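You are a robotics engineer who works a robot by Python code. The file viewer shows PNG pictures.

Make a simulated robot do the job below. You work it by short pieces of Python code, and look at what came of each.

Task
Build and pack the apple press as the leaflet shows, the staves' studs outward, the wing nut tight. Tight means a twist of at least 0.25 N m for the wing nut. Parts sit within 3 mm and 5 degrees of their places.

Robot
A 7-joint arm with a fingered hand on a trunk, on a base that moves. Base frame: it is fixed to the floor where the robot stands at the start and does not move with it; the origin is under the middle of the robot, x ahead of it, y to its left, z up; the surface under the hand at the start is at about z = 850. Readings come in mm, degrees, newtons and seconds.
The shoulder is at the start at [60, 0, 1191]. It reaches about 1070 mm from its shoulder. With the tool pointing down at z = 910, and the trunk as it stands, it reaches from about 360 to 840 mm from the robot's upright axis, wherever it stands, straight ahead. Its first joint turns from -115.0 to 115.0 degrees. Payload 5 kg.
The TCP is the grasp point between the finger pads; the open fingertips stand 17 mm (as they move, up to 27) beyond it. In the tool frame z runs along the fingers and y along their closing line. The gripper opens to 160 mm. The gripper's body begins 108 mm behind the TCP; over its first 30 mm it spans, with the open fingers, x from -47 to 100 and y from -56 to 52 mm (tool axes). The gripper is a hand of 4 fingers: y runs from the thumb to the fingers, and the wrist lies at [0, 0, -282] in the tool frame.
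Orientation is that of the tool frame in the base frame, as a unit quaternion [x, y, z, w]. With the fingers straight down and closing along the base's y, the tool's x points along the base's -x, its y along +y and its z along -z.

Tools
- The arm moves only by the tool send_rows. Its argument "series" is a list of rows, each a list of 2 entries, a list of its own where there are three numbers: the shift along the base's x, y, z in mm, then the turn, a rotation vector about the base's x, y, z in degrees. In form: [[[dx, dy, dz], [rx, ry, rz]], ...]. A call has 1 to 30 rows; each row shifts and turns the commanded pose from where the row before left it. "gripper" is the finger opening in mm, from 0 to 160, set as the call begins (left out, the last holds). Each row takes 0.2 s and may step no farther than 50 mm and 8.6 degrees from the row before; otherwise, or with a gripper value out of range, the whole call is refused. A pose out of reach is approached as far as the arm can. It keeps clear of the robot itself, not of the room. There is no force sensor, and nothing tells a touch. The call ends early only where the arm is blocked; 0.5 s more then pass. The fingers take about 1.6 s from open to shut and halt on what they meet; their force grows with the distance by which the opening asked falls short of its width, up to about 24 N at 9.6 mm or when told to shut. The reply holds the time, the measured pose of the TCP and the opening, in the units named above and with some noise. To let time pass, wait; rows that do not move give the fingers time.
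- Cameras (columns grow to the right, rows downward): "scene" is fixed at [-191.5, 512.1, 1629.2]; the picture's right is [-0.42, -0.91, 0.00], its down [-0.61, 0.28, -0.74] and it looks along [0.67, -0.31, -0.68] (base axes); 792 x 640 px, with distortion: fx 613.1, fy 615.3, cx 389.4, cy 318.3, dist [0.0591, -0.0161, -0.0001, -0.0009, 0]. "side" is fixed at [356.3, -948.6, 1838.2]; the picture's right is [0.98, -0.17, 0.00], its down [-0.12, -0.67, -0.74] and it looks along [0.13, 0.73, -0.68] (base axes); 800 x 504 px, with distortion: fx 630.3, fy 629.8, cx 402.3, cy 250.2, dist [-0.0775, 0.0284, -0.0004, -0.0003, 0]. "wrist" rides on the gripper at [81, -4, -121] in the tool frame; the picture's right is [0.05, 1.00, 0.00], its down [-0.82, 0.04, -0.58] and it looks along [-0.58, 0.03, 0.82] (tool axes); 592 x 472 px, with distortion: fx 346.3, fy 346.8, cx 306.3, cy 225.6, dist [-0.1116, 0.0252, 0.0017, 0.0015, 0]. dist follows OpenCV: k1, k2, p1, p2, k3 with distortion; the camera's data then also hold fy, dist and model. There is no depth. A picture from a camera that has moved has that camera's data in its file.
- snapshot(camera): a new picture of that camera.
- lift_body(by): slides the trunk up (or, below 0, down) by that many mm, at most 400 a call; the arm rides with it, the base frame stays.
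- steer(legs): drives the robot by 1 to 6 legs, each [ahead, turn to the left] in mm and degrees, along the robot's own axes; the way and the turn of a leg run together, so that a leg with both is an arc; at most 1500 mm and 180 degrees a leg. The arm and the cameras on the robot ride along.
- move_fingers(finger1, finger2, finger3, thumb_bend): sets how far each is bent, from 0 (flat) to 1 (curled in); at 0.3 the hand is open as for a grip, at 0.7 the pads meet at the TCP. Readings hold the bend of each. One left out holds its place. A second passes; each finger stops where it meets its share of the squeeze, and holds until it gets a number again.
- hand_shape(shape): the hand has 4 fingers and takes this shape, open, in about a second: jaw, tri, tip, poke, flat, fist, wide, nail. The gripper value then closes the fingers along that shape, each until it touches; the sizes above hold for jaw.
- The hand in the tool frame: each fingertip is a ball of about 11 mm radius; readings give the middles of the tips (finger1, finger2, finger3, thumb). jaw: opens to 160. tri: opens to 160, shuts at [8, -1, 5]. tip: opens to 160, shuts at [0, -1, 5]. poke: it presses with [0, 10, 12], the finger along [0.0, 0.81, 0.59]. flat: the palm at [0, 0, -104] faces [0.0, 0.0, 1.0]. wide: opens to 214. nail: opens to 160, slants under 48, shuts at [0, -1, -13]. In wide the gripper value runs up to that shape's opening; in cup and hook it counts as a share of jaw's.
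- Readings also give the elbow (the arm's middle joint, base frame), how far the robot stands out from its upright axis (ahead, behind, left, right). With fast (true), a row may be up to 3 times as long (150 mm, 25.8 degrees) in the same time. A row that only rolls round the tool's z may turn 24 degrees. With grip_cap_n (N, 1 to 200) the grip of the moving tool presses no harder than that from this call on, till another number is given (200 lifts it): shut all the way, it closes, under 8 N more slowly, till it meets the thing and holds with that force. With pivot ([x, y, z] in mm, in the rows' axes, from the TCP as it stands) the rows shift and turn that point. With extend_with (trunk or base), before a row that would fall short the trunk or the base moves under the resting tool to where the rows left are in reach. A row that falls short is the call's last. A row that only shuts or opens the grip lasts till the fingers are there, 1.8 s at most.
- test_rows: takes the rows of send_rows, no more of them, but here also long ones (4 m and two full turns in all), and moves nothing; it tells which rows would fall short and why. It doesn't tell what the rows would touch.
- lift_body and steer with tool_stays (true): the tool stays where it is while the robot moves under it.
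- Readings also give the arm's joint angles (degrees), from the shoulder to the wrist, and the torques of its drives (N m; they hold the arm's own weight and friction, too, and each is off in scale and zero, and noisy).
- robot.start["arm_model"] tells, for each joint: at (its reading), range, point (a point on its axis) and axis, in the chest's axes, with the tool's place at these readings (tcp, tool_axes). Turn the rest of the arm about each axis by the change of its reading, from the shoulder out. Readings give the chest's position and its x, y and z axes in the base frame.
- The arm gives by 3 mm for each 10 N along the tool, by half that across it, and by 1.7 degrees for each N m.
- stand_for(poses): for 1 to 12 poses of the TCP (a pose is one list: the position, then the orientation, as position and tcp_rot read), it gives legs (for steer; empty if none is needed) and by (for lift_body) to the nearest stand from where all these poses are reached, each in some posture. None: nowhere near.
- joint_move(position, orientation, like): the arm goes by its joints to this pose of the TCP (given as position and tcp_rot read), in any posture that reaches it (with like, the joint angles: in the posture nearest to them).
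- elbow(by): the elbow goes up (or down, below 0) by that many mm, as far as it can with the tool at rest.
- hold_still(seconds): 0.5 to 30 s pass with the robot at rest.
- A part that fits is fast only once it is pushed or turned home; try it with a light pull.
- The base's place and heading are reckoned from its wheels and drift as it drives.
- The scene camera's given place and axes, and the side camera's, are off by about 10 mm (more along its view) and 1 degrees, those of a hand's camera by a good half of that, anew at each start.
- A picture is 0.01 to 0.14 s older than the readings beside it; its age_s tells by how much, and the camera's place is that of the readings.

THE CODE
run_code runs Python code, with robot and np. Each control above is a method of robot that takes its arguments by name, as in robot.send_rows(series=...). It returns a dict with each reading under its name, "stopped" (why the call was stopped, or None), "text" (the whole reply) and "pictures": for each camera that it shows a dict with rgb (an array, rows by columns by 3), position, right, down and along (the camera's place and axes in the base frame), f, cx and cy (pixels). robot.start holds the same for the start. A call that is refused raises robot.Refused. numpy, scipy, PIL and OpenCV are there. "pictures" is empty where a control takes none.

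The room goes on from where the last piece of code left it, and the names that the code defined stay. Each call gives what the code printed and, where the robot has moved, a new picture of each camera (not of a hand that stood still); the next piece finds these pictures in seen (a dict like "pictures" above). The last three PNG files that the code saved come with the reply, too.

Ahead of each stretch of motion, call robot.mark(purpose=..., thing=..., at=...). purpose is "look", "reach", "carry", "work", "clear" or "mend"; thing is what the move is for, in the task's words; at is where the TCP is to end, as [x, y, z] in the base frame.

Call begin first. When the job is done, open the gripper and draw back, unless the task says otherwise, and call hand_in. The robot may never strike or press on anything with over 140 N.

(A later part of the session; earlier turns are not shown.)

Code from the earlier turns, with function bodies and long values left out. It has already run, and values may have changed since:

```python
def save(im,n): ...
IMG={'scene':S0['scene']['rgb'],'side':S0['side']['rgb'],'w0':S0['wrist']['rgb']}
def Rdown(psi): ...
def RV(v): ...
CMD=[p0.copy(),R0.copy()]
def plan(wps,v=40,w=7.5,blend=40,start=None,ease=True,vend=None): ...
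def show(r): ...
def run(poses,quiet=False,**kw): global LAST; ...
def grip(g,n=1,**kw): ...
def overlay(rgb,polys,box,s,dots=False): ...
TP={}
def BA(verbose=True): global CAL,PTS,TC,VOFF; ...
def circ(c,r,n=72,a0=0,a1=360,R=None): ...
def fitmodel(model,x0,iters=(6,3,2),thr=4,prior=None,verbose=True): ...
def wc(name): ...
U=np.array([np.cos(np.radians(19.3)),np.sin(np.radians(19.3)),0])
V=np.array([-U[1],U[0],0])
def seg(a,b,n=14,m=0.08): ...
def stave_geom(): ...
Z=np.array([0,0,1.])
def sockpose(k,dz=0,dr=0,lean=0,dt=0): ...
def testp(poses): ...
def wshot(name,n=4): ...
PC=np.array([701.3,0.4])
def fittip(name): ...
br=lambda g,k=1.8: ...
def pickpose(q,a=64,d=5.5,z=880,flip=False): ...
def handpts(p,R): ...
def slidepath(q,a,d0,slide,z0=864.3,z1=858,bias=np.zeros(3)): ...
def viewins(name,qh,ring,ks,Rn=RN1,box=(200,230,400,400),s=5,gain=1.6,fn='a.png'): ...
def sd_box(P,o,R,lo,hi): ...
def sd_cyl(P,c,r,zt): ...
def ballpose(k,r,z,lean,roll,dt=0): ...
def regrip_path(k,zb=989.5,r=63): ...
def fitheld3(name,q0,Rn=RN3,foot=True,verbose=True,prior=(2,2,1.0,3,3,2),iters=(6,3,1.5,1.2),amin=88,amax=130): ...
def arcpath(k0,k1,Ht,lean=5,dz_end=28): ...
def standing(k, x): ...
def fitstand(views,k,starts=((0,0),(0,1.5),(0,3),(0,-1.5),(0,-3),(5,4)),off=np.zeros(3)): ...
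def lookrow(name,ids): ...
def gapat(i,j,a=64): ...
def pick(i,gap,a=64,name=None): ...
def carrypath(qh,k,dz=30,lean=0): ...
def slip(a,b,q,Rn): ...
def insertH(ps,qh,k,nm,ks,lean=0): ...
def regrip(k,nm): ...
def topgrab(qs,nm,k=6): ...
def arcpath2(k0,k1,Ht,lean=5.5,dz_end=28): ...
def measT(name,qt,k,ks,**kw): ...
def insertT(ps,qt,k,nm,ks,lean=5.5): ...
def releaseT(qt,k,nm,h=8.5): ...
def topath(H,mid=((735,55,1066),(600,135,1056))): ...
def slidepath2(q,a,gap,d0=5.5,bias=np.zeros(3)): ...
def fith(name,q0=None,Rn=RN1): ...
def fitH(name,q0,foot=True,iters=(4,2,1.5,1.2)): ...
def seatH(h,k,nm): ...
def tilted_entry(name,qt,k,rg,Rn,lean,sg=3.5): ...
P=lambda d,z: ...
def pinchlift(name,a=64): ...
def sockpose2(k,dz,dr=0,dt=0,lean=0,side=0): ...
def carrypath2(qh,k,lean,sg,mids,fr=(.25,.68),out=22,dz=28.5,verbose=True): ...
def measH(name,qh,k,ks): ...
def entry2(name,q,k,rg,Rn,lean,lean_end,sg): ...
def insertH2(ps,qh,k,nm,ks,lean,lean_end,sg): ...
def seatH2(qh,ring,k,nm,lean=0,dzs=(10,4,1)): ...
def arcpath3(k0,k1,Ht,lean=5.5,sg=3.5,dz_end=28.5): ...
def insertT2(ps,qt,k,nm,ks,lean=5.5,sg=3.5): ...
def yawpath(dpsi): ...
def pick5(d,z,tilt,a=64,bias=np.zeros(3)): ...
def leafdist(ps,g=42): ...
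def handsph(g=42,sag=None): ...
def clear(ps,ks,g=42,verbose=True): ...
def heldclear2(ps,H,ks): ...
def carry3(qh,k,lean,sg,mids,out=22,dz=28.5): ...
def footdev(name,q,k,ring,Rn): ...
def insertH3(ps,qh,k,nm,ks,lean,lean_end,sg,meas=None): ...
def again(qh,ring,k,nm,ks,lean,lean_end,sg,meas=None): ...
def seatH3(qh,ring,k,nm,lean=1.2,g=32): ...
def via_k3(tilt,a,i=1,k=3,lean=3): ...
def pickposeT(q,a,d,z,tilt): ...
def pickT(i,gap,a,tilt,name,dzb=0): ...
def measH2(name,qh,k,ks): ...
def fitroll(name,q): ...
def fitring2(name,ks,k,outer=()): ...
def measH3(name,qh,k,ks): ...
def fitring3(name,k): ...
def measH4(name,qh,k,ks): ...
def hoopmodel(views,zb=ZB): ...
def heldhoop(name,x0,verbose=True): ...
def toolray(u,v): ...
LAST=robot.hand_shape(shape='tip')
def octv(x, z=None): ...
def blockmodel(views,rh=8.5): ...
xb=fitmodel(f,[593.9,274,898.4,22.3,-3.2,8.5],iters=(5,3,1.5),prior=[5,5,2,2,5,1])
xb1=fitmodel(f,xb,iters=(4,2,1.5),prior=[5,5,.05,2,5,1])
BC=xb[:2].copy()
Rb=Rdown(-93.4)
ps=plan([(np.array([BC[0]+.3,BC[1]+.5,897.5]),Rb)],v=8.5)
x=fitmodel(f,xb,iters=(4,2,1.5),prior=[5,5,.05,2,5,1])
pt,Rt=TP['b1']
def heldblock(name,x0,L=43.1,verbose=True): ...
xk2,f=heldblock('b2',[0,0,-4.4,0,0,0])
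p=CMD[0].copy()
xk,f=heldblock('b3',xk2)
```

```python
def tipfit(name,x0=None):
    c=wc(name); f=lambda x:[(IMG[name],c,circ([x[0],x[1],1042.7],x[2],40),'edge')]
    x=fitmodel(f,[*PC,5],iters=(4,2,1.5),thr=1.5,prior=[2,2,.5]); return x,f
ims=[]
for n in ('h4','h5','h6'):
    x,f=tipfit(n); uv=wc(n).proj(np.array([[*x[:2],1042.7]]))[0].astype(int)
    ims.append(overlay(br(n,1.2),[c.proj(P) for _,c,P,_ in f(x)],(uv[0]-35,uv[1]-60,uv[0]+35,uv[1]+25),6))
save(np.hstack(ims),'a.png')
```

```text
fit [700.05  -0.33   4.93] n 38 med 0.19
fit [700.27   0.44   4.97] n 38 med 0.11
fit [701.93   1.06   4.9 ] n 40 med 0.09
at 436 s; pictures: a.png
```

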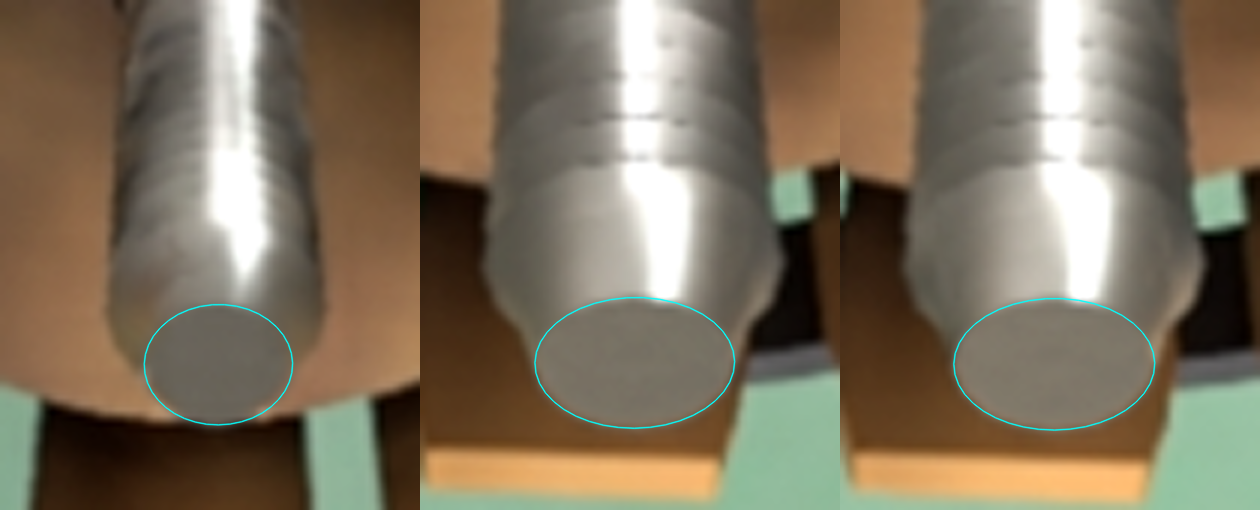

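```python
Vx_,F_=stave_geom()
topi=[i for i in range(len(Vx_)) if abs(Vx_[i,0])<1e-6]; print(Vx_[topi])
def topsfit(name,ks=range(10),verbose=True):
    c=wc(name); rgb=IMG[name]; T=[]
    for k in ks:
        o,R=sockpose(k); W=o+Vx_[topi]@R.T; m=W.mean(0); W=W[np.argsort(np.arctan2(W[:,1]-m[1],W[:,0]-m[0]))]
        T+=[seg(W[i],W[(i+1)%4],6 if np.linalg.norm(W[i]-W[(i+1)%4])>10 else 2,.2) for i in range(4)]
    f=lambda x:[(rgb,c,P+x,'edge') for P in T]
    x=fitmodel(f,[0,0,0],iters=(3,2,1.5),thr=2,prior=[2,2,1],verbose=verbose); return x,f
for n in ('h4','h5','h6'):
    x,f=topsfit(n); c=wc(n); t=tipfit(n)[0]
    # tip at the height offset found
    ray=np.r_[t[:2],1042.7]-c.t; s=(1042.7+x[2]-c.t[2])/ray[2]; print(n,'tip rel ring',(c.t+s*ray)[:2]-PC-x[:2])
def held_bottom(x,L):
    return np.array(x[:3])+RV([x[3],x[4],0])@[0,0,L]
Rk=Rb@RV([xk[3],xk[4],0]).T
tgt=np.array([PC[0]+1.2,PC[1]+.2,1042.7+5])-Rk@held_bottom(xk,43.1)
ps=plan([(np.array([615,225,1040.]),Rb),(np.array([660,110,1100.]),Rk),(tgt+Z*14,Rk),(tgt,Rk)],v=36,blend=26)
for q,R in ps: print(q.round(0),round(np.hypot(*(q[:2]-PC))))
testp(ps); print(leafdist(ps,44))
```

```text
[[  0.  -11.9   0. ]
 [  0.   11.9   0. ]
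 [  0.  -11.9   4.9]
 [  0.   11.9   4.9]]
fit [-1.36 -0.72 -0.73] n 146 med 0.31
fit [700.05  -0.33   4.93] n 38 med 0.19
h4 tip rel ring [-0.28 -0.36]
fit [-0.69  0.09 -0.5 ] n 135 med 0.45
fit [700.27   0.44   4.97] n 38 med 0.11
h5 tip rel ring [-0.77 -0.46]
fit [-0.01 -0.29 -1.44] n 143 med 0.45
fit [701.93   1.06   4.9 ] n 40 med 0.09
h6 tip rel ring [-0.66 -0.2 ]
[597. 269. 961.] 288
[602. 256. 984.] 274
[ 609.  240. 1012.] 257
[ 616.  222. 1038.] 237
[ 626.  196. 1055.] 210
[ 637.  168. 1070.] 180
[ 648.  140. 1084.] 149
[ 659.  112. 1097.] 119
[ 671.   81. 1100.] 86
[ 683.   50. 1101.] 53
[ 695.   19. 1101.] 19
[ 702.    1. 1098.] 1
[ 702.    1. 1087.] 1
every row is in reach
[65, 76, 90, 102, 110, 121, 129, 135, 140, 151, 167, 176, 172]
at 436 s; pictures: scene, wrist, side
```

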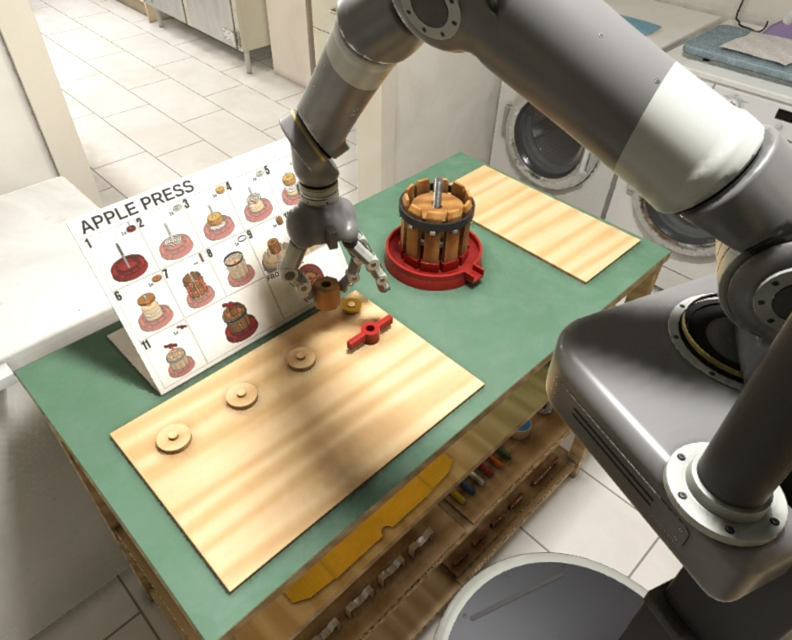

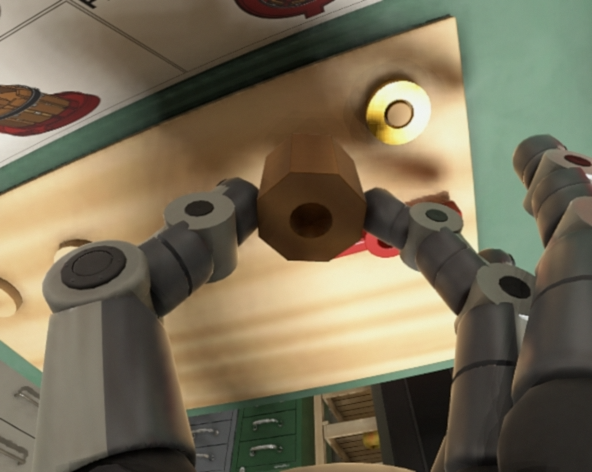

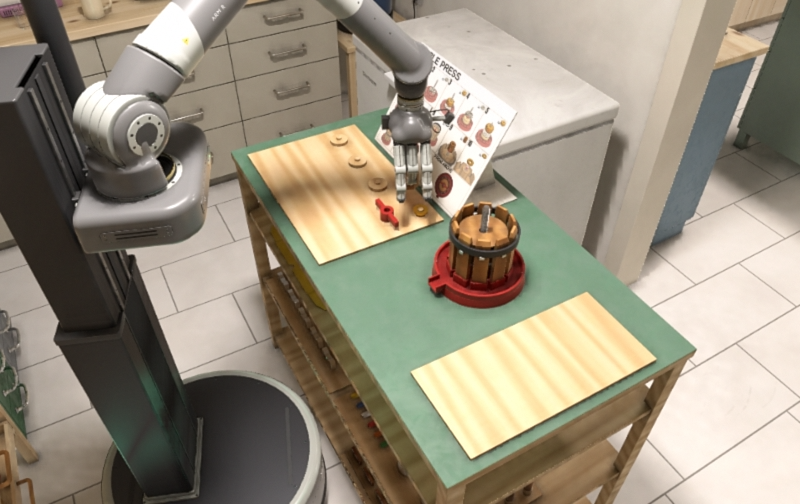

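```python
run(ps); wshot('b4')
xk,f=heldblock('b4',xk); xr,fr=topsfit('b4')
pt,Rt=TP['b4']; bot=pt+Rt@held_bottom(xk,43.1); top=pt+Rt@xk[:3]
tip=np.array([*PC,1042.7])+xr+[-.5,-.3,0]
print('bottom-tip',bot-tip,'top-tip',top-tip)
c=wc('b4')
save(overlay(br('b4',1.5),[c_.proj(P) for _,c_,P,_ in f(xk)+fr(xr)]+[c.proj(circ(tip,5)),c.proj(circ(tip-Z*63,7))],(170,0,450,280),4),'a.png')
```

```text
t 439.2 stop None p [ 701.1   -0.7 1087.3] err [-1.32 -1.41  0.12] [ 0.15 -0.32 -0.27] gap 40.4 
  J [-19.4, 46.4, -30.2, 81.8, 6.6, 67.9, 58.8] T [-0.14, -39.65, -6.55, -11.29, 0.0, -0.16, -0.02] tips [[30.4, 93.0, 4.4], [-0.4, 30.3, 6.3], [-29.7, 95.5, 3.6], [-0.2, -31.5, 4.1]]
fit [ 0.13  0.08 -3.56  0.59 -0.22 -0.75] n 160 med 0.11
fit [-0.75  0.09 -0.89] n 118 med 0.23
bottom-tip [ 2.19 -0.88  5.65] top-tip [ 1.72 -1.12 48.75]
at 439 s; pictures: scene, wrist, side, a.png
```

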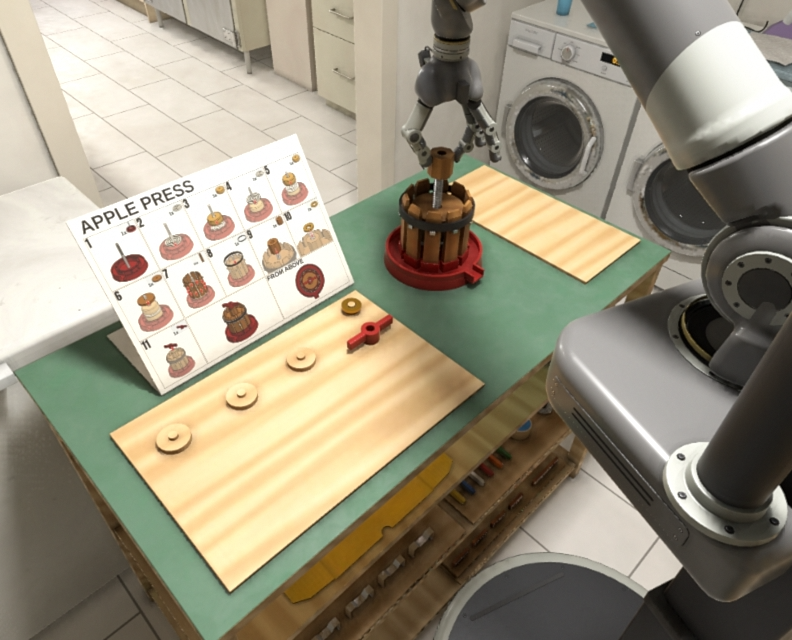

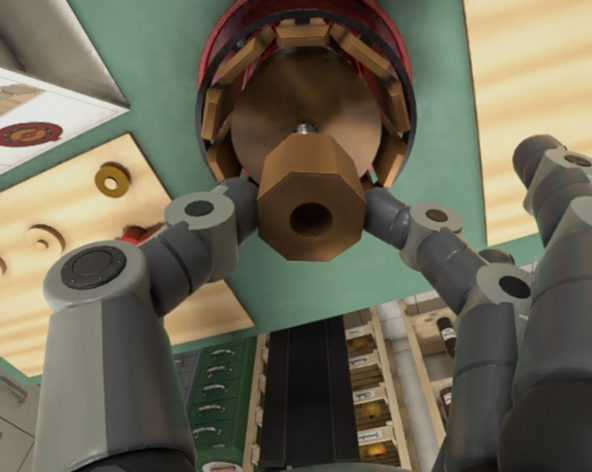

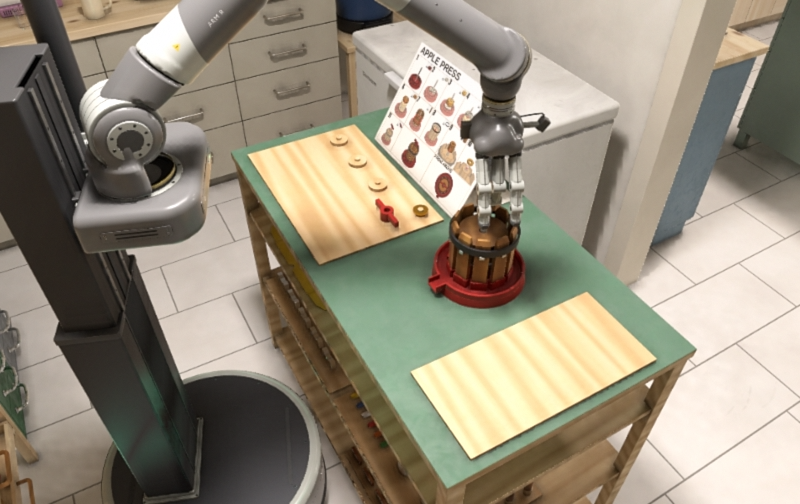

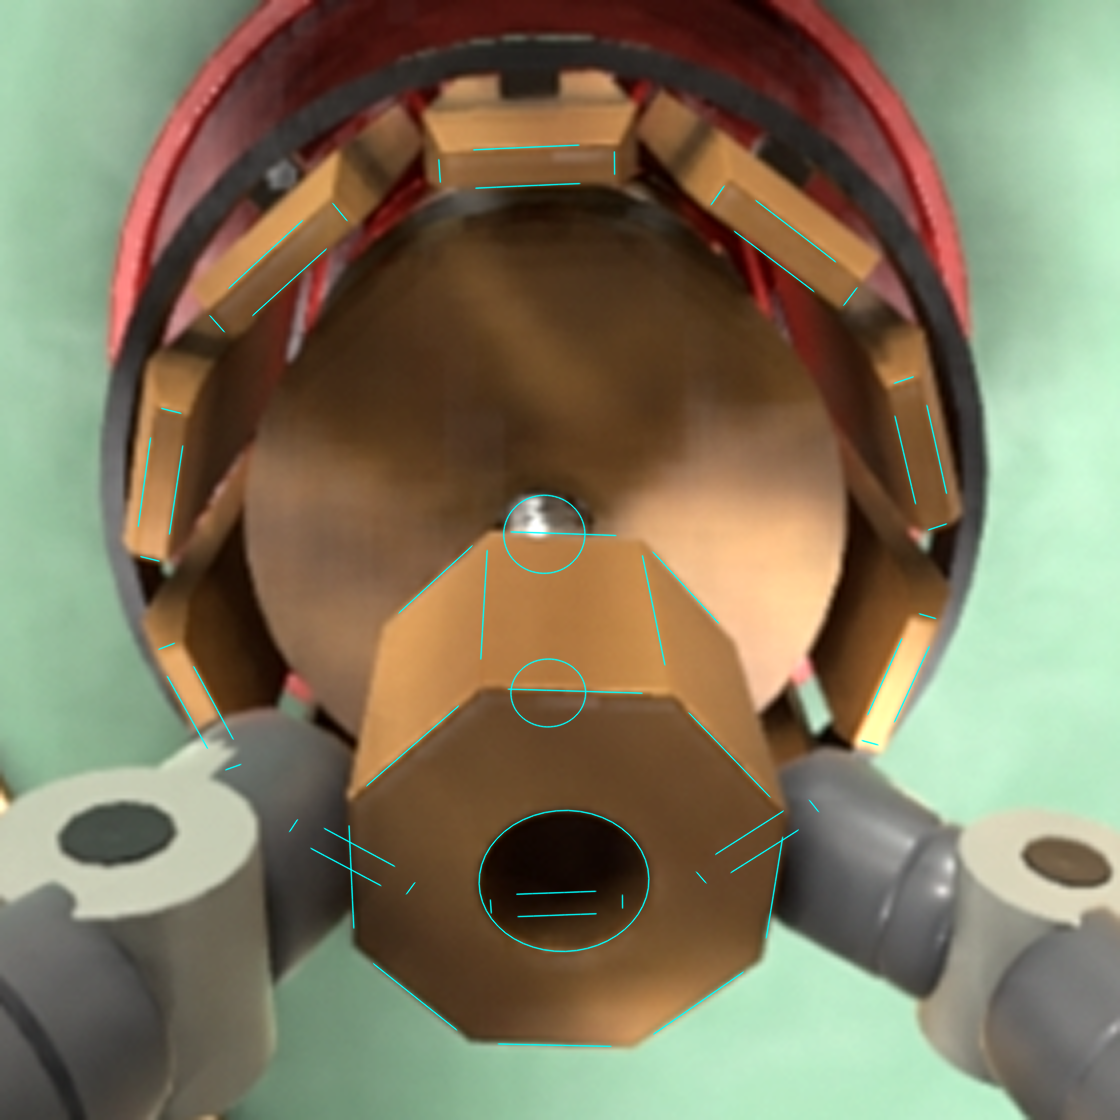

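```python
p=CMD[0]+[-1.7,1.0,0]; R=CMD[1]
run([(p-Z*d,R) for d in (2,5,8.5,13,18)]); wshot('b5')
xk5,f=heldblock('b5',xk); xr,fr=topsfit('b5',ks=[8,9,0,1,2,3,7])
pt,Rt=TP['b5']; bot=pt+Rt@held_bottom(xk5,43.1); top=pt+Rt@xk5[:3]; tip=np.array([*PC,1042.7])+xr+[-.4,-.2,0]
print('bottom-tip',bot-tip,'top-tip',top-tip)
if np.abs(xk5-xk)[:3].max()<1 and np.abs(xk5-xk)[3:5].max()<2:
    d=(bot+top)/2-tip; p2=CMD[0]-np.r_[np.clip(d[:2],-1,1)*.7,0]
    zend=CMD[0][2]-(bot[2]-(979.5+xr[2]))+2
    ps=plan([(np.r_[p2[:2],CMD[0][2]-8],R),(np.r_[p2[:2],zend],R)],v=11,blend=4); run(ps); wshot('b6')
    xk6,f=heldblock('b6',xk5); pt,Rt=TP['b6']; print('bottom',pt+Rt@held_bottom(xk6,43.1))
```

```text
t 440.5 stop None p [ 698.5    0.1 1069.1] err [-2.22 -1.61 -0.08] [ 0.15 -0.32 -0.38] gap 40.4 
  J [-19.4, 47.4, -29.6, 82.8, 8.0, 65.4, 59.3] T [-0.77, -40.31, -5.97, -11.19, 0.0, -0.15, -0.11] tips [[30.4, 93.0, 4.4], [-0.4, 30.3, 6.3], [-29.7, 95.5, 3.6], [-0.2, -31.5, 4.1]]
fit [ 0.12  0.1  -3.52  0.54 -0.25  0.3 ] n 151 med 0.12
fit [-0.76 -0.54 -1.75] n 101 med 0.28
bottom-tip [ -0.32   0.51 -12.13] top-tip [-0.82  0.26 30.96]
t 442.2 stop None p [ 699.6   -0.7 1018.6] err [-1.51 -2.13 -1.51] [ 0.15 -0.32 -0.38] gap 40.4 
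  J [-18.4, 51.4, -28.0, 83.3, 11.5, 60.1, 59.8] T [-0.54, -40.67, -6.5, -10.2, 0.03, -0.16, -0.02] tips [[30.4, 93.0, 4.4], [-0.4, 30.3, 6.3], [-29.7, 95.5, 3.6], [-0.2, -31.5, 4.1]]
fit [ 0.27  0.09 -3.91  0.5  -0.28  0.05] n 134 med 0.25
bottom [700.5    0.01 980.12]
at 442 s; pictures: scene, wrist, side
```

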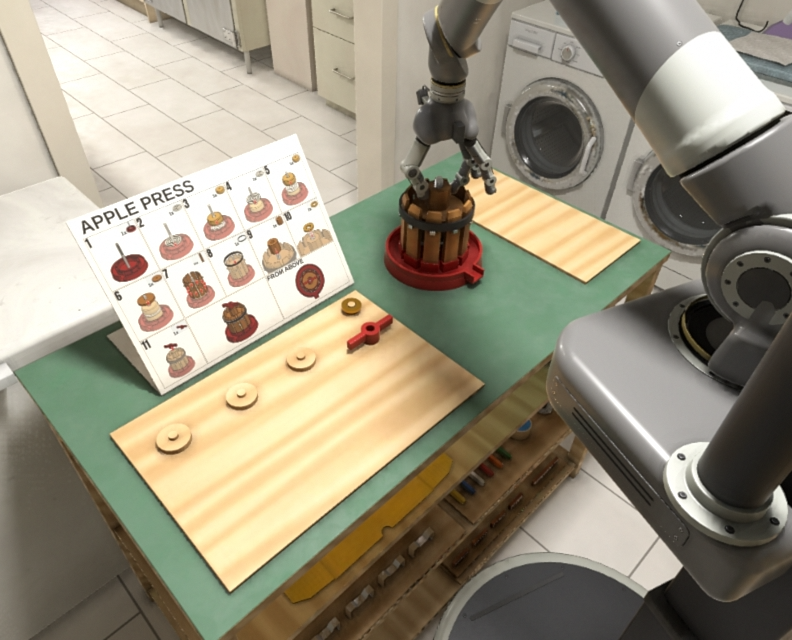

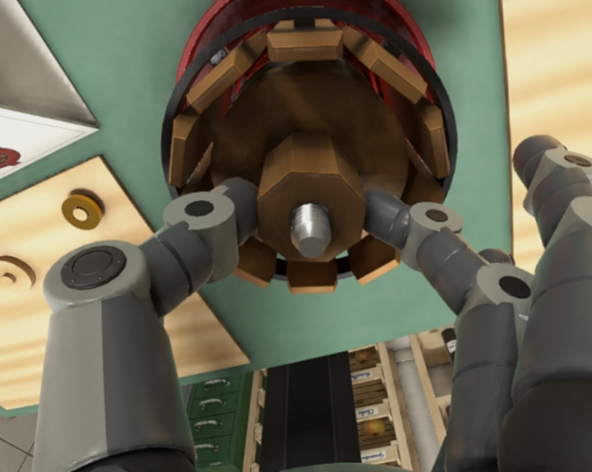

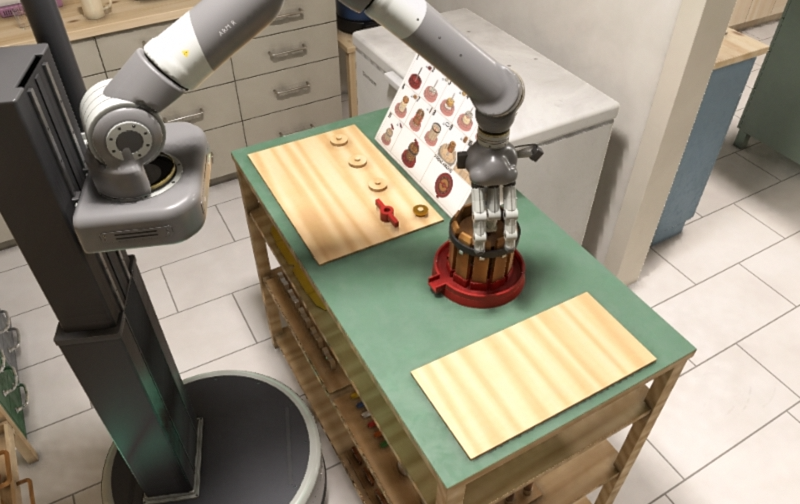

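```python
run([(CMD[0]-Z*2.2,CMD[1])],quiet=True)
robot.mark(purpose='clear',thing='wooden block',at=CMD[0].tolist())
grip(54,1); wshot('b7')
xk7,f=heldblock('b7',xk6); pt,Rt=TP['b7']; print('top',pt+Rt@xk7[:3]); xr,fr=topsfit('b7',ks=[8,9,0,1,2])
def washmodel(views):
    def f(x): # cx cy z ro ri th
        out=[]
        for rgb,c in views:
            az=np.degrees(np.arctan2(c.t[1]-x[1],c.t[0]-x[0]))
            out+=[(rgb,c,circ(x[:3],x[3],30,az+95,az+265),'edge'),(rgb,c,circ(x[:3],x[3],20,az-70,az+70),'edge'),(rgb,c,circ([x[0],x[1],x[2]-x[4]],x[3],20,az-60,az+60),'edge')]
        return out
    return f
names=['b0','b1','b3','p2','s1f','b6']
f=washmodel([(IMG[n],wc(n)) for n in names]); xw=fitmodel(f,[612.6,220.3,871.8,19,4.5],iters=(4,2.5,1.5),thr=3,prior=[3,3,3,2,2])
ims=[]
for i,n in enumerate(names):
    uv=wc(n).proj(xw[None,:3])[0].astype(int); b=(max(uv[0]-50,0),uv[1]-45,max(uv[0]-50,0)+100,uv[1]+45)
    ims.append(overlay(br(n,1.1),[c.proj(P) for _,c,P,_ in f(xw)[3*i:3*i+3]],b,5))
save(np.vstack([np.hstack(ims[:3]),np.hstack(ims[3:])]),'a.png')
```

```text
t 444.2 stop None p [ 700.9   -0.1 1018.7] err [-0.21 -1.53  0.79] [ 0.15 -0.43 -0.27] gap 54.1 
  J [-18.4, 51.5, -27.9, 83.3, 11.6, 59.9, 59.8] T [-0.49, -38.79, -5.99, -10.23, -0.06, -0.19, -0.03] tips [[30.2, 125.4, -14.4], [0.1, 37.3, 5.5], [-29.5, 122.9, -14.0], [-0.1, -39.0, 3.9]]
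fit [ 0.46 -0.   -2.75  0.2  -1.17  0.2 ] n 126 med 0.21
top [ 700.57   -0.54 1021.7 ]
fit [-0.19 -1.1   0.34] n 76 med 0.3
fit [611.59 220.59 872.32  18.93   4.91] n 329 med 0.3
at 444 s; pictures: scene, wrist, side, a.png
```

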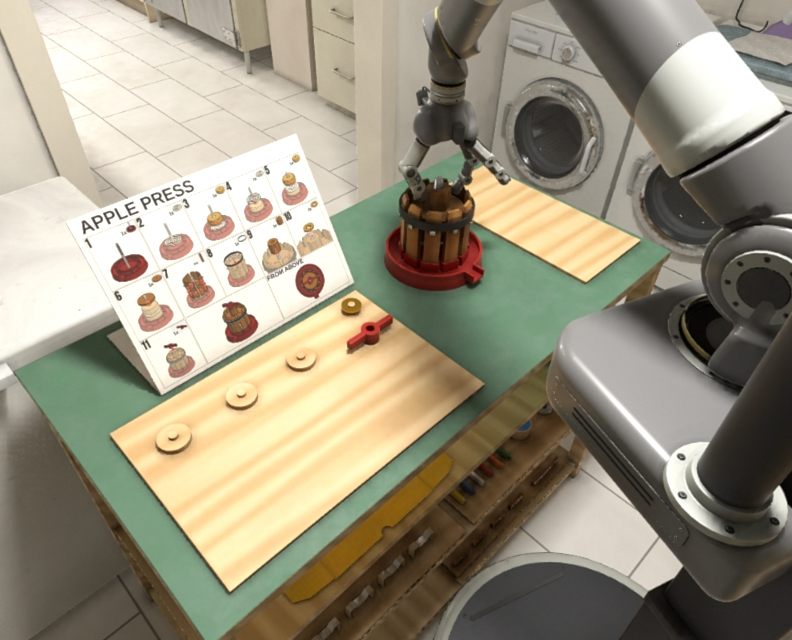

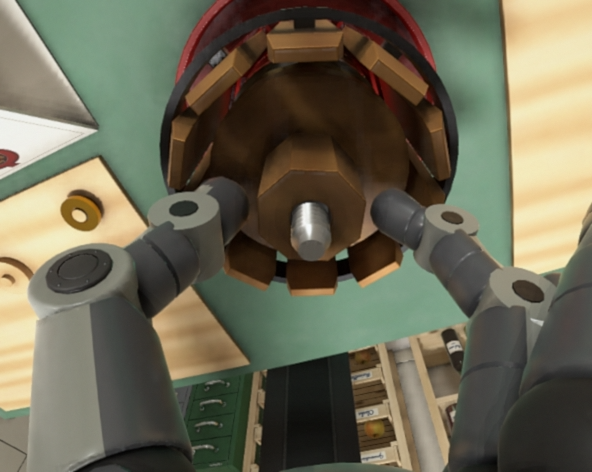

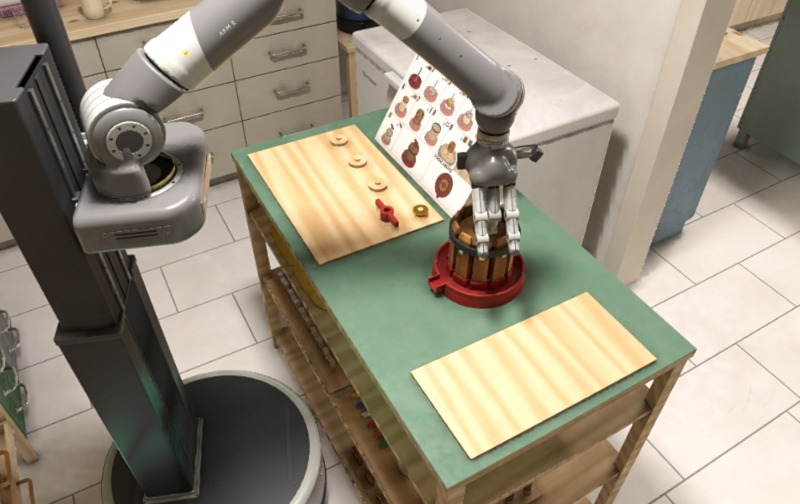

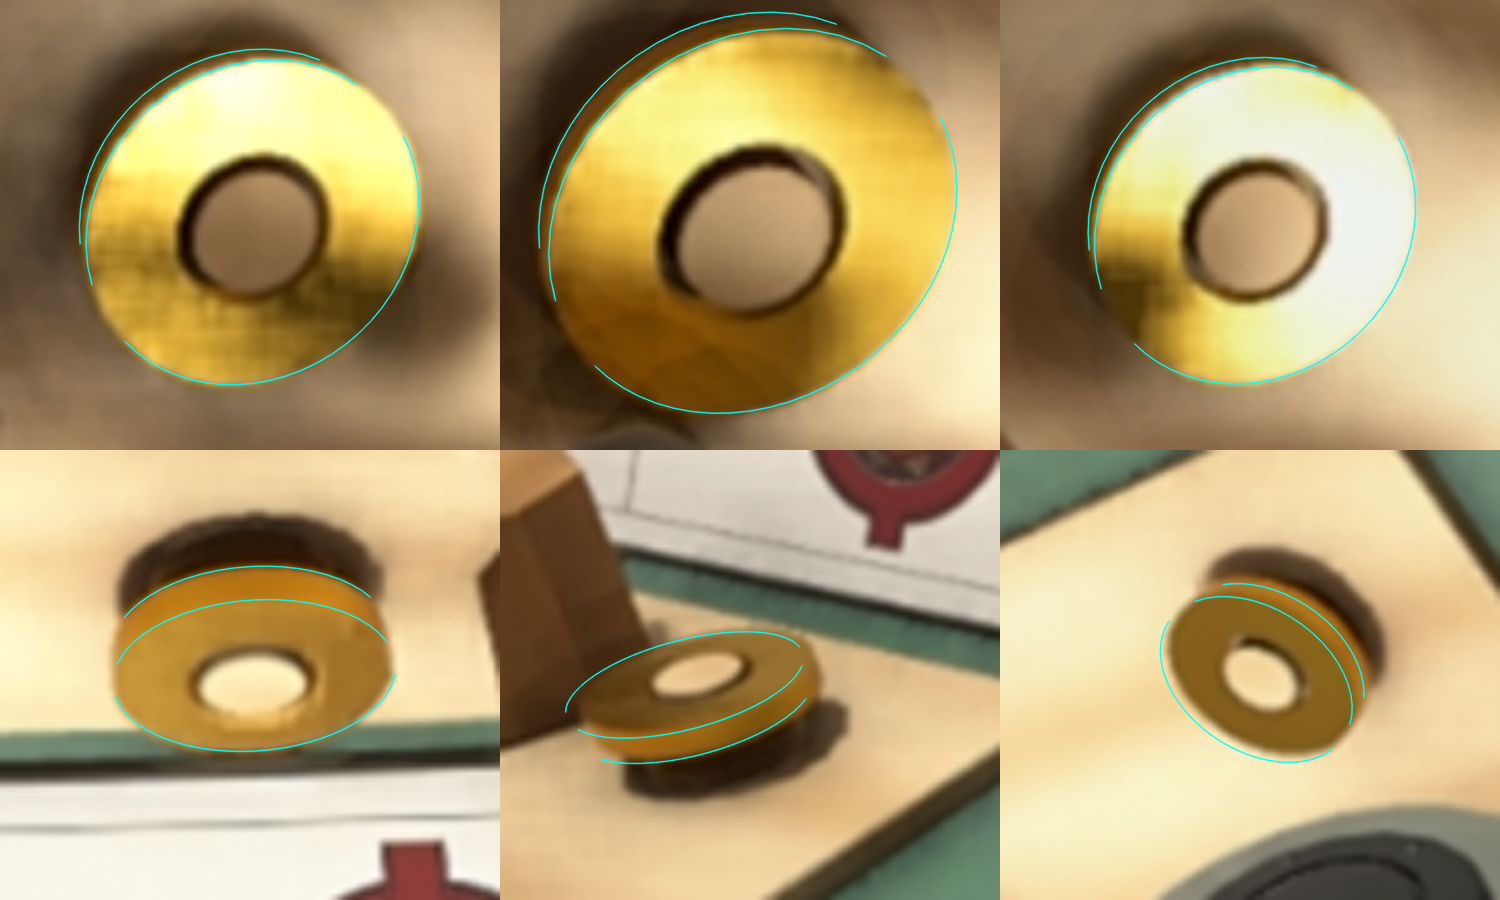

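```python
def tipsph(g):
    h=g/2; S=[]
    def chain(P,r0,r1,n=4):
        P=np.array(P,float)
        for i in range(len(P)-1):
            for t in np.linspace(0,1,n): S.append([*(P[i]*(1-t)+P[i+1]*t),r0+(r1-r0)*(i+t)/(len(P)-1)])
    chain([(0,h+10.5,6),(0,h+27,-13),(0,h+40,-50),(0,45,-104)],11,13)
    chain([(0,-h-12,4),(0,-h-26,-15),(0,-h-42,-55),(0,-38,-104)],13,17)
    for x in(-30,30):
        chain([(x,125,-14),(x,105,-35),(x,82,-62),(x,45,-104)],11,13); chain([(x,93,4.5),(x,92,-22),(x,78,-58)],11,12)
    S+=[[0,0,-150,52],[85,0,-121,22],[-48,0,-140,18],[0,0,-220,42],[0,0,-282,58]]
    return np.array(S)
def clearT(ps,S,nut=True):
    out=[]
    for p,R in ps:
        P=p+S[:,:3]@R.T; D={'spindle':sd_cyl(P,PC,7.5,1042.7),'block':sd_cyl(P,PC,24,1022),'staves':sd_cyl(P,PC,66,1004.5),'hoop':sd_cyl(P,PC,77,984),'base':sd_cyl(P,PC,100,886),'table':P[:,2]-856.7}
        if nut: D['nut']=sd_box(P,np.array([528.75,217.6,856.7]),np.c_[U,V,Z],[-17,-53,0],[17,53,26])
        n=min(D,key=lambda n:(D[n]-S[:,3]).min()); out.append((n,round(float((D[n]-S[:,3]).min()),1)))
    print(out)
Rw=Rdown(-100); p=CMD[0].copy()
ps=plan([(np.r_[p[:2],1074],CMD[1]),(np.array([648,135,1072.]),Rw),(np.array([612.4,222,1010.]),Rw),(np.array([612.4,222,893.]),Rw)],v=42,blend=26)
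clearT(ps,tipsph(54)); print(leafdist(ps,54)); testp(ps)
```

```text
[('block', 2.7), ('spindle', 18.8), ('spindle', 15.8), ('spindle', 25.9), ('spindle', 18.7), ('spindle', 39.6), ('staves', 35.1), ('staves', 38.2), ('hoop', 44.2), ('hoop', 35.6), ('hoop', 35.6), ('base', 30.2), ('table', 19.3)]
[147, 157, 147, 129, 120, 116, 108, 98, 87, 70, 51, 39, 33]
every row is in reach
at 444 s; pictures: scene, wrist, side
```

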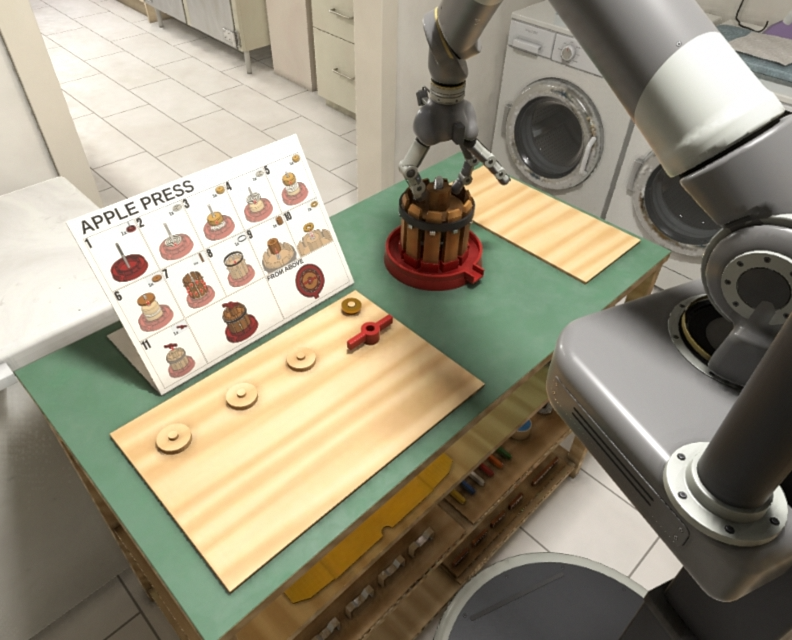

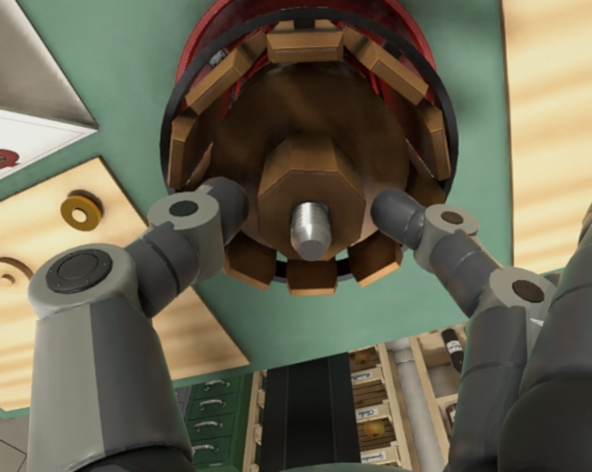

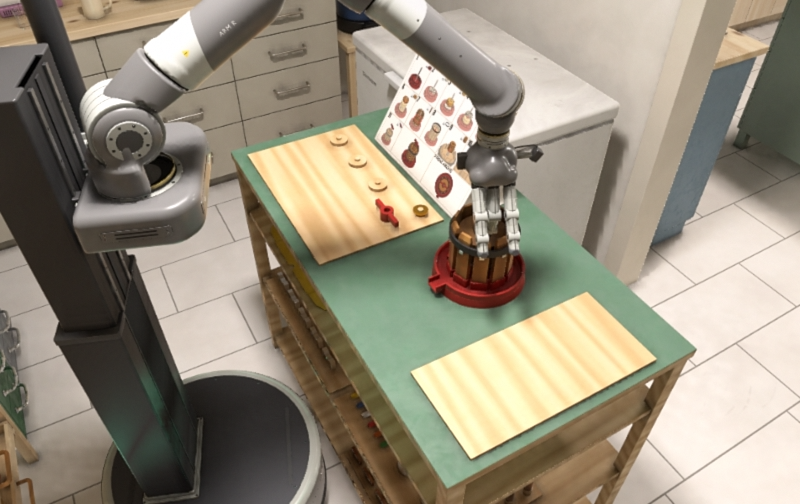

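```python
ps=plan([(np.r_[p[:2],1074],CMD[1]),(np.array([648,135,1072.]),Rw),(np.array([612.8,222,1010.]),Rw),(np.array([612.8,222,884.]),Rw)],v=42,blend=26)
robot.mark(purpose='reach',thing='washer',at=[611.6,220.6,875])
run(ps); wshot('r0')
def heldwasher(name,x0,prior=(3,3,3,4,4),verbose=True):
    rgb=IMG[name]; c=TC
    def f(x):
        R=RV([x[3],x[4],0]); o=np.array(x[:3]); b=o+R@[0,0,4.9]
        return [(rgb,c,circ(o,18.95,30,-65,65,R),'edge'),(rgb,c,circ(o,18.95,30,115,245,R),'edge'),(rgb,c,circ(b,18.95,20,-55,55,R),'edge'),(rgb,c,circ(o,8.5,24,-80,80,R),'edge')]
    x=fitmodel(f,x0,iters=(4,2,1.5),thr=2,prior=list(prior),verbose=verbose); return x,f
pt,Rt=TP['r0']; w0=Rt.T@(xw[:3]-pt); print(pt,w0)
xs,f=heldwasher('r0',[*w0,0,0],prior=(3,3,.5,.3,.3))
save(overlay(br('r0',1.1),[c.proj(P) for _,c,P,_ in f(xs)],(190,130,430,290),5),'a.png')
```

```text
t 447.3 stop None p [610.4 220.4 886.6] err [-2.4 -1.6  2.6] [-0.12 -0.1  -0.1 ] gap 54.1 
  J [-38.9, 60.4, -23.7, 90.0, 24.0, 43.1, 86.3] T [0.28, -40.14, -6.07, -7.05, -0.02, -0.14, 0.03] tips [[30.4, 121.5, -12.3], [0.1, 37.3, 5.5], [-30.3, 125.5, -15.3], [-0.1, -39.0, 3.9]]
[610.7  220.34 885.88] [ 0.81 -0.43 13.56]
fit [ 0.19 -0.36 13.84  0.09 -0.05] n 96 med 0.18
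at 447 s; pictures: scene, wrist, side, a.png
```

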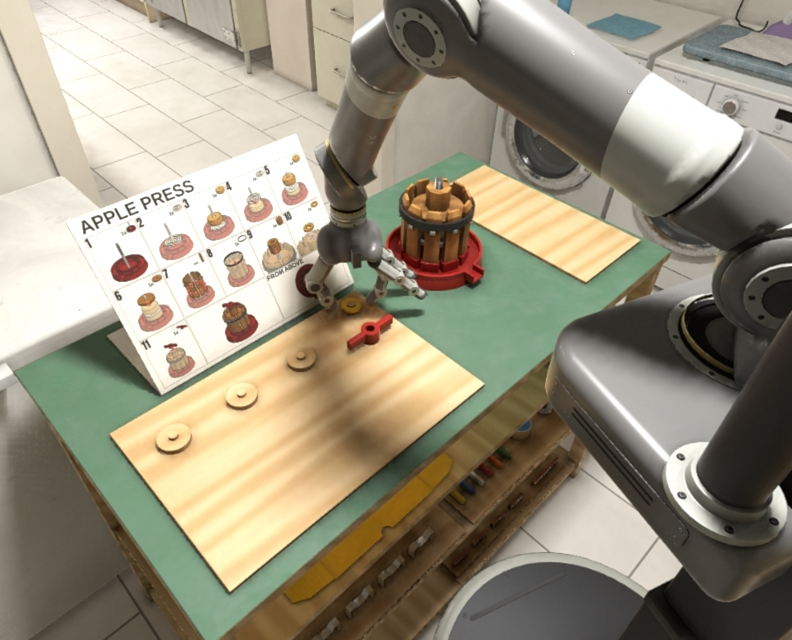

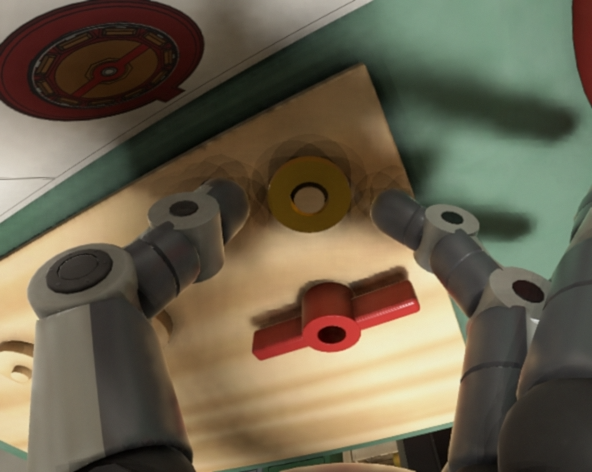

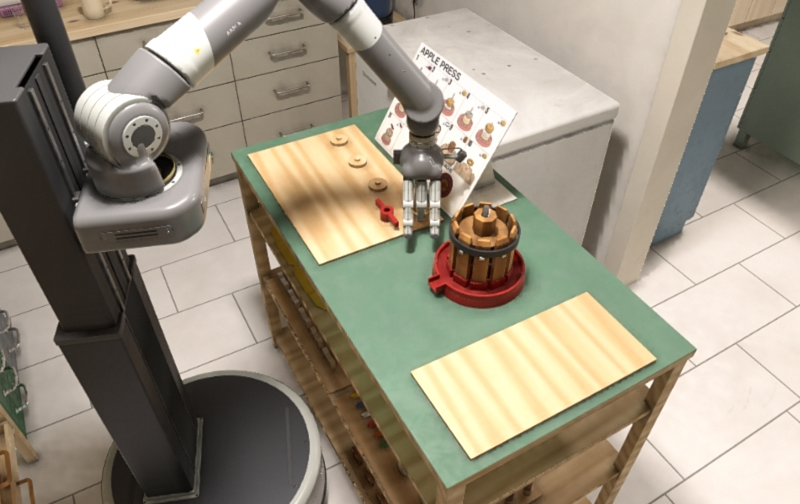

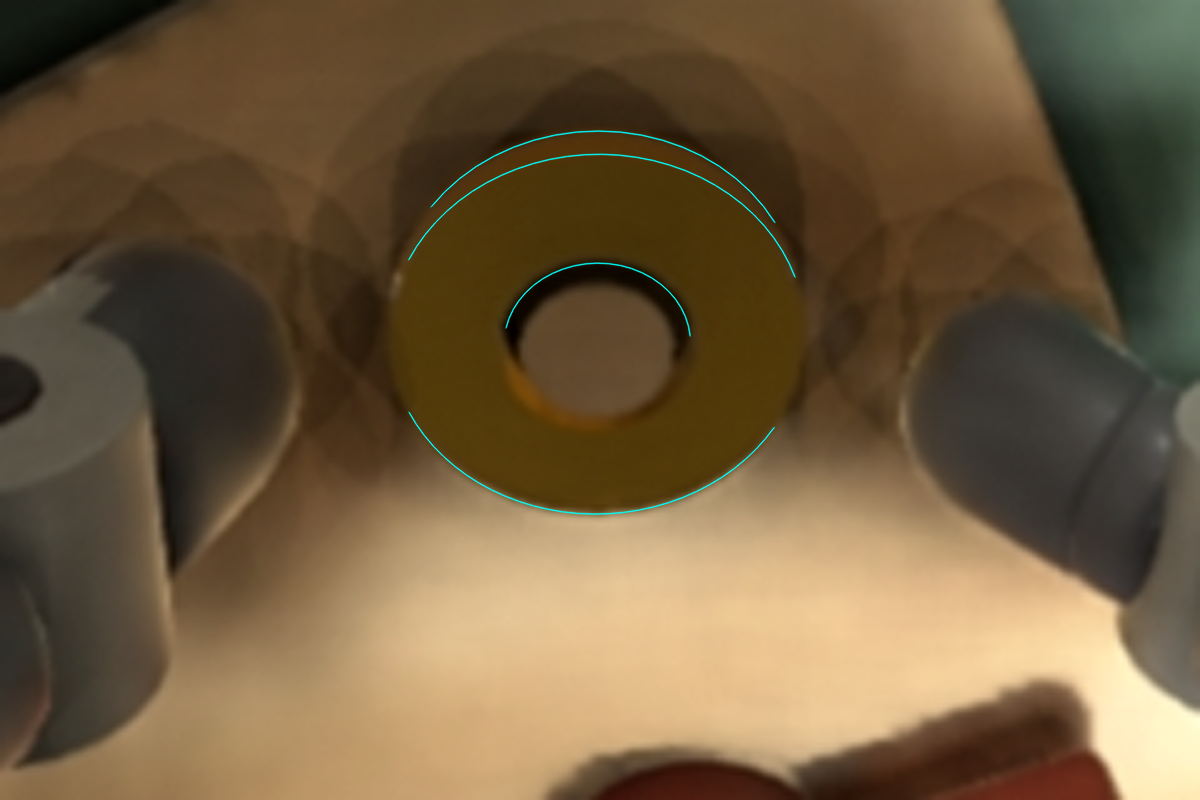

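```python
p=CMD[0]+[.2,.2,0]
run([(p-Z*d,Rw) for d in (5,9,11.0)],quiet=True)
grip(27,2,grip_cap_n=7); wshot('r1')
xs1,f=heldwasher('r1',[0,0,2.8,0,0])
save(overlay(br('r1',1.3),[c.proj(P) for _,c,P,_ in f(xs1)],(190,130,430,290),5),'a.png')
```

```text
t 449.3 stop None p [610.8 221.3 875.8] err [-2.2 -0.9  2.8] [ 0.2  -0.36  0.02] gap 35.4 
  J [-38.4, 61.4, -23.1, 89.4, 24.8, 42.2, 86.1] T [-0.11, -35.75, -5.13, -5.58, -0.21, -0.2, -0.09] tips [[30.3, 116.0, -7.6], [0.3, 25.8, 5.0], [-30.5, 120.0, -9.5], [0.0, -29.1, 3.5]]
fit [-0.01 -0.6   4.94 -1.16 -0.57] n 95 med 0.12
at 449 s; pictures: scene, wrist, side, a.png
```

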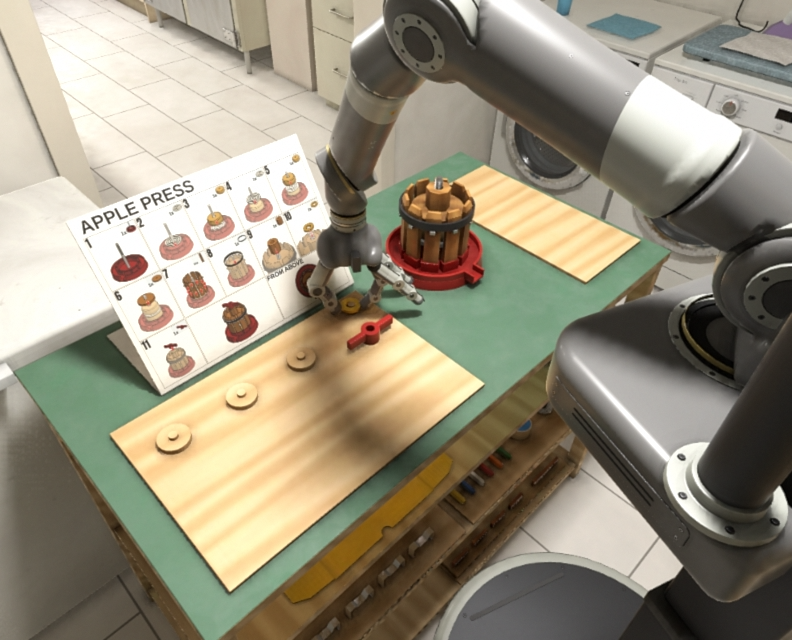

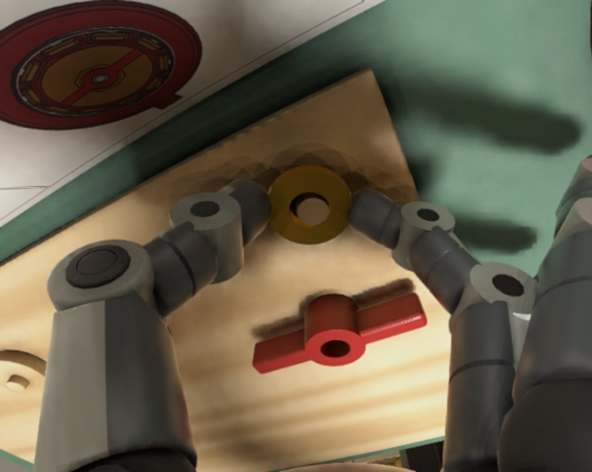

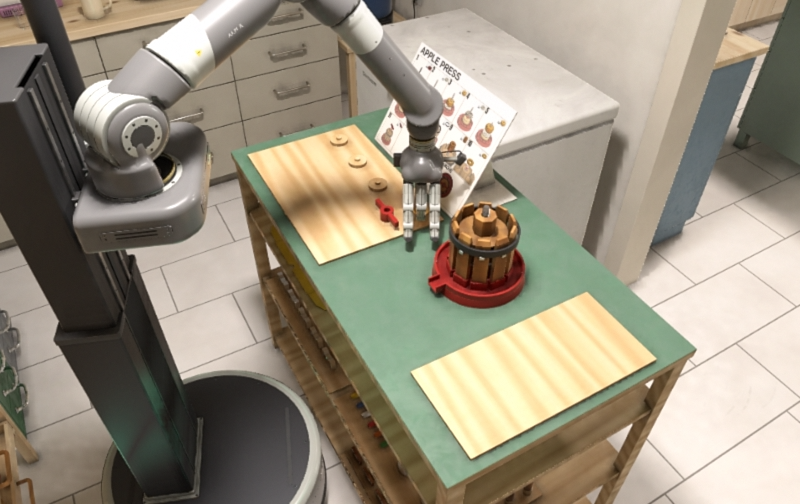

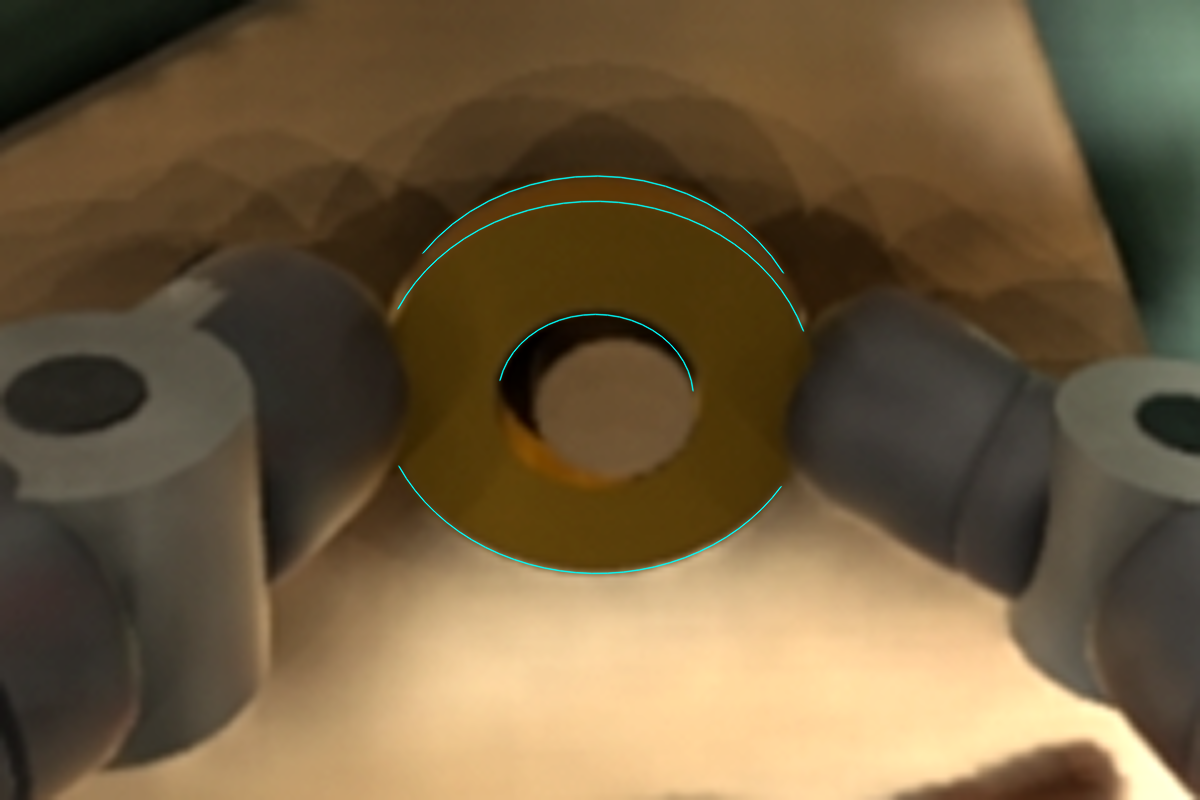

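```python
robot.mark(purpose='carry',thing='washer',at=[701,0,1031])
p=CMD[0].copy(); run([(p+Z*d,Rw) for d in (3,7,13,21,30,36)]); wshot('r2')
xs2,f=heldwasher('r2',xs1)
save(overlay(br('r2',1.3),[c.proj(P) for _,c,P,_ in f(xs2)],(190,130,430,290),5),'a.png')
```

```text
t 450.9 stop None p [611.7 220.7 909.6] err [-1.3 -1.5  0.6] [-0.02 -0.23 -0.21] gap 32.7 
  J [-39.7, 57.8, -24.8, 91.0, 22.6, 45.1, 86.3] T [-0.5, -38.71, -5.74, -7.72, -0.07, 0.04, -0.03] tips [[29.8, 97.6, 3.8], [-0.7, 25.9, 6.3], [-30.0, 95.7, 4.4], [-0.6, -28.3, 4.2]]
fit [-0.02  0.04  5.39  1.15 -0.42] n 102 med 0.19
at 451 s; pictures: scene, wrist, side, a.png
```

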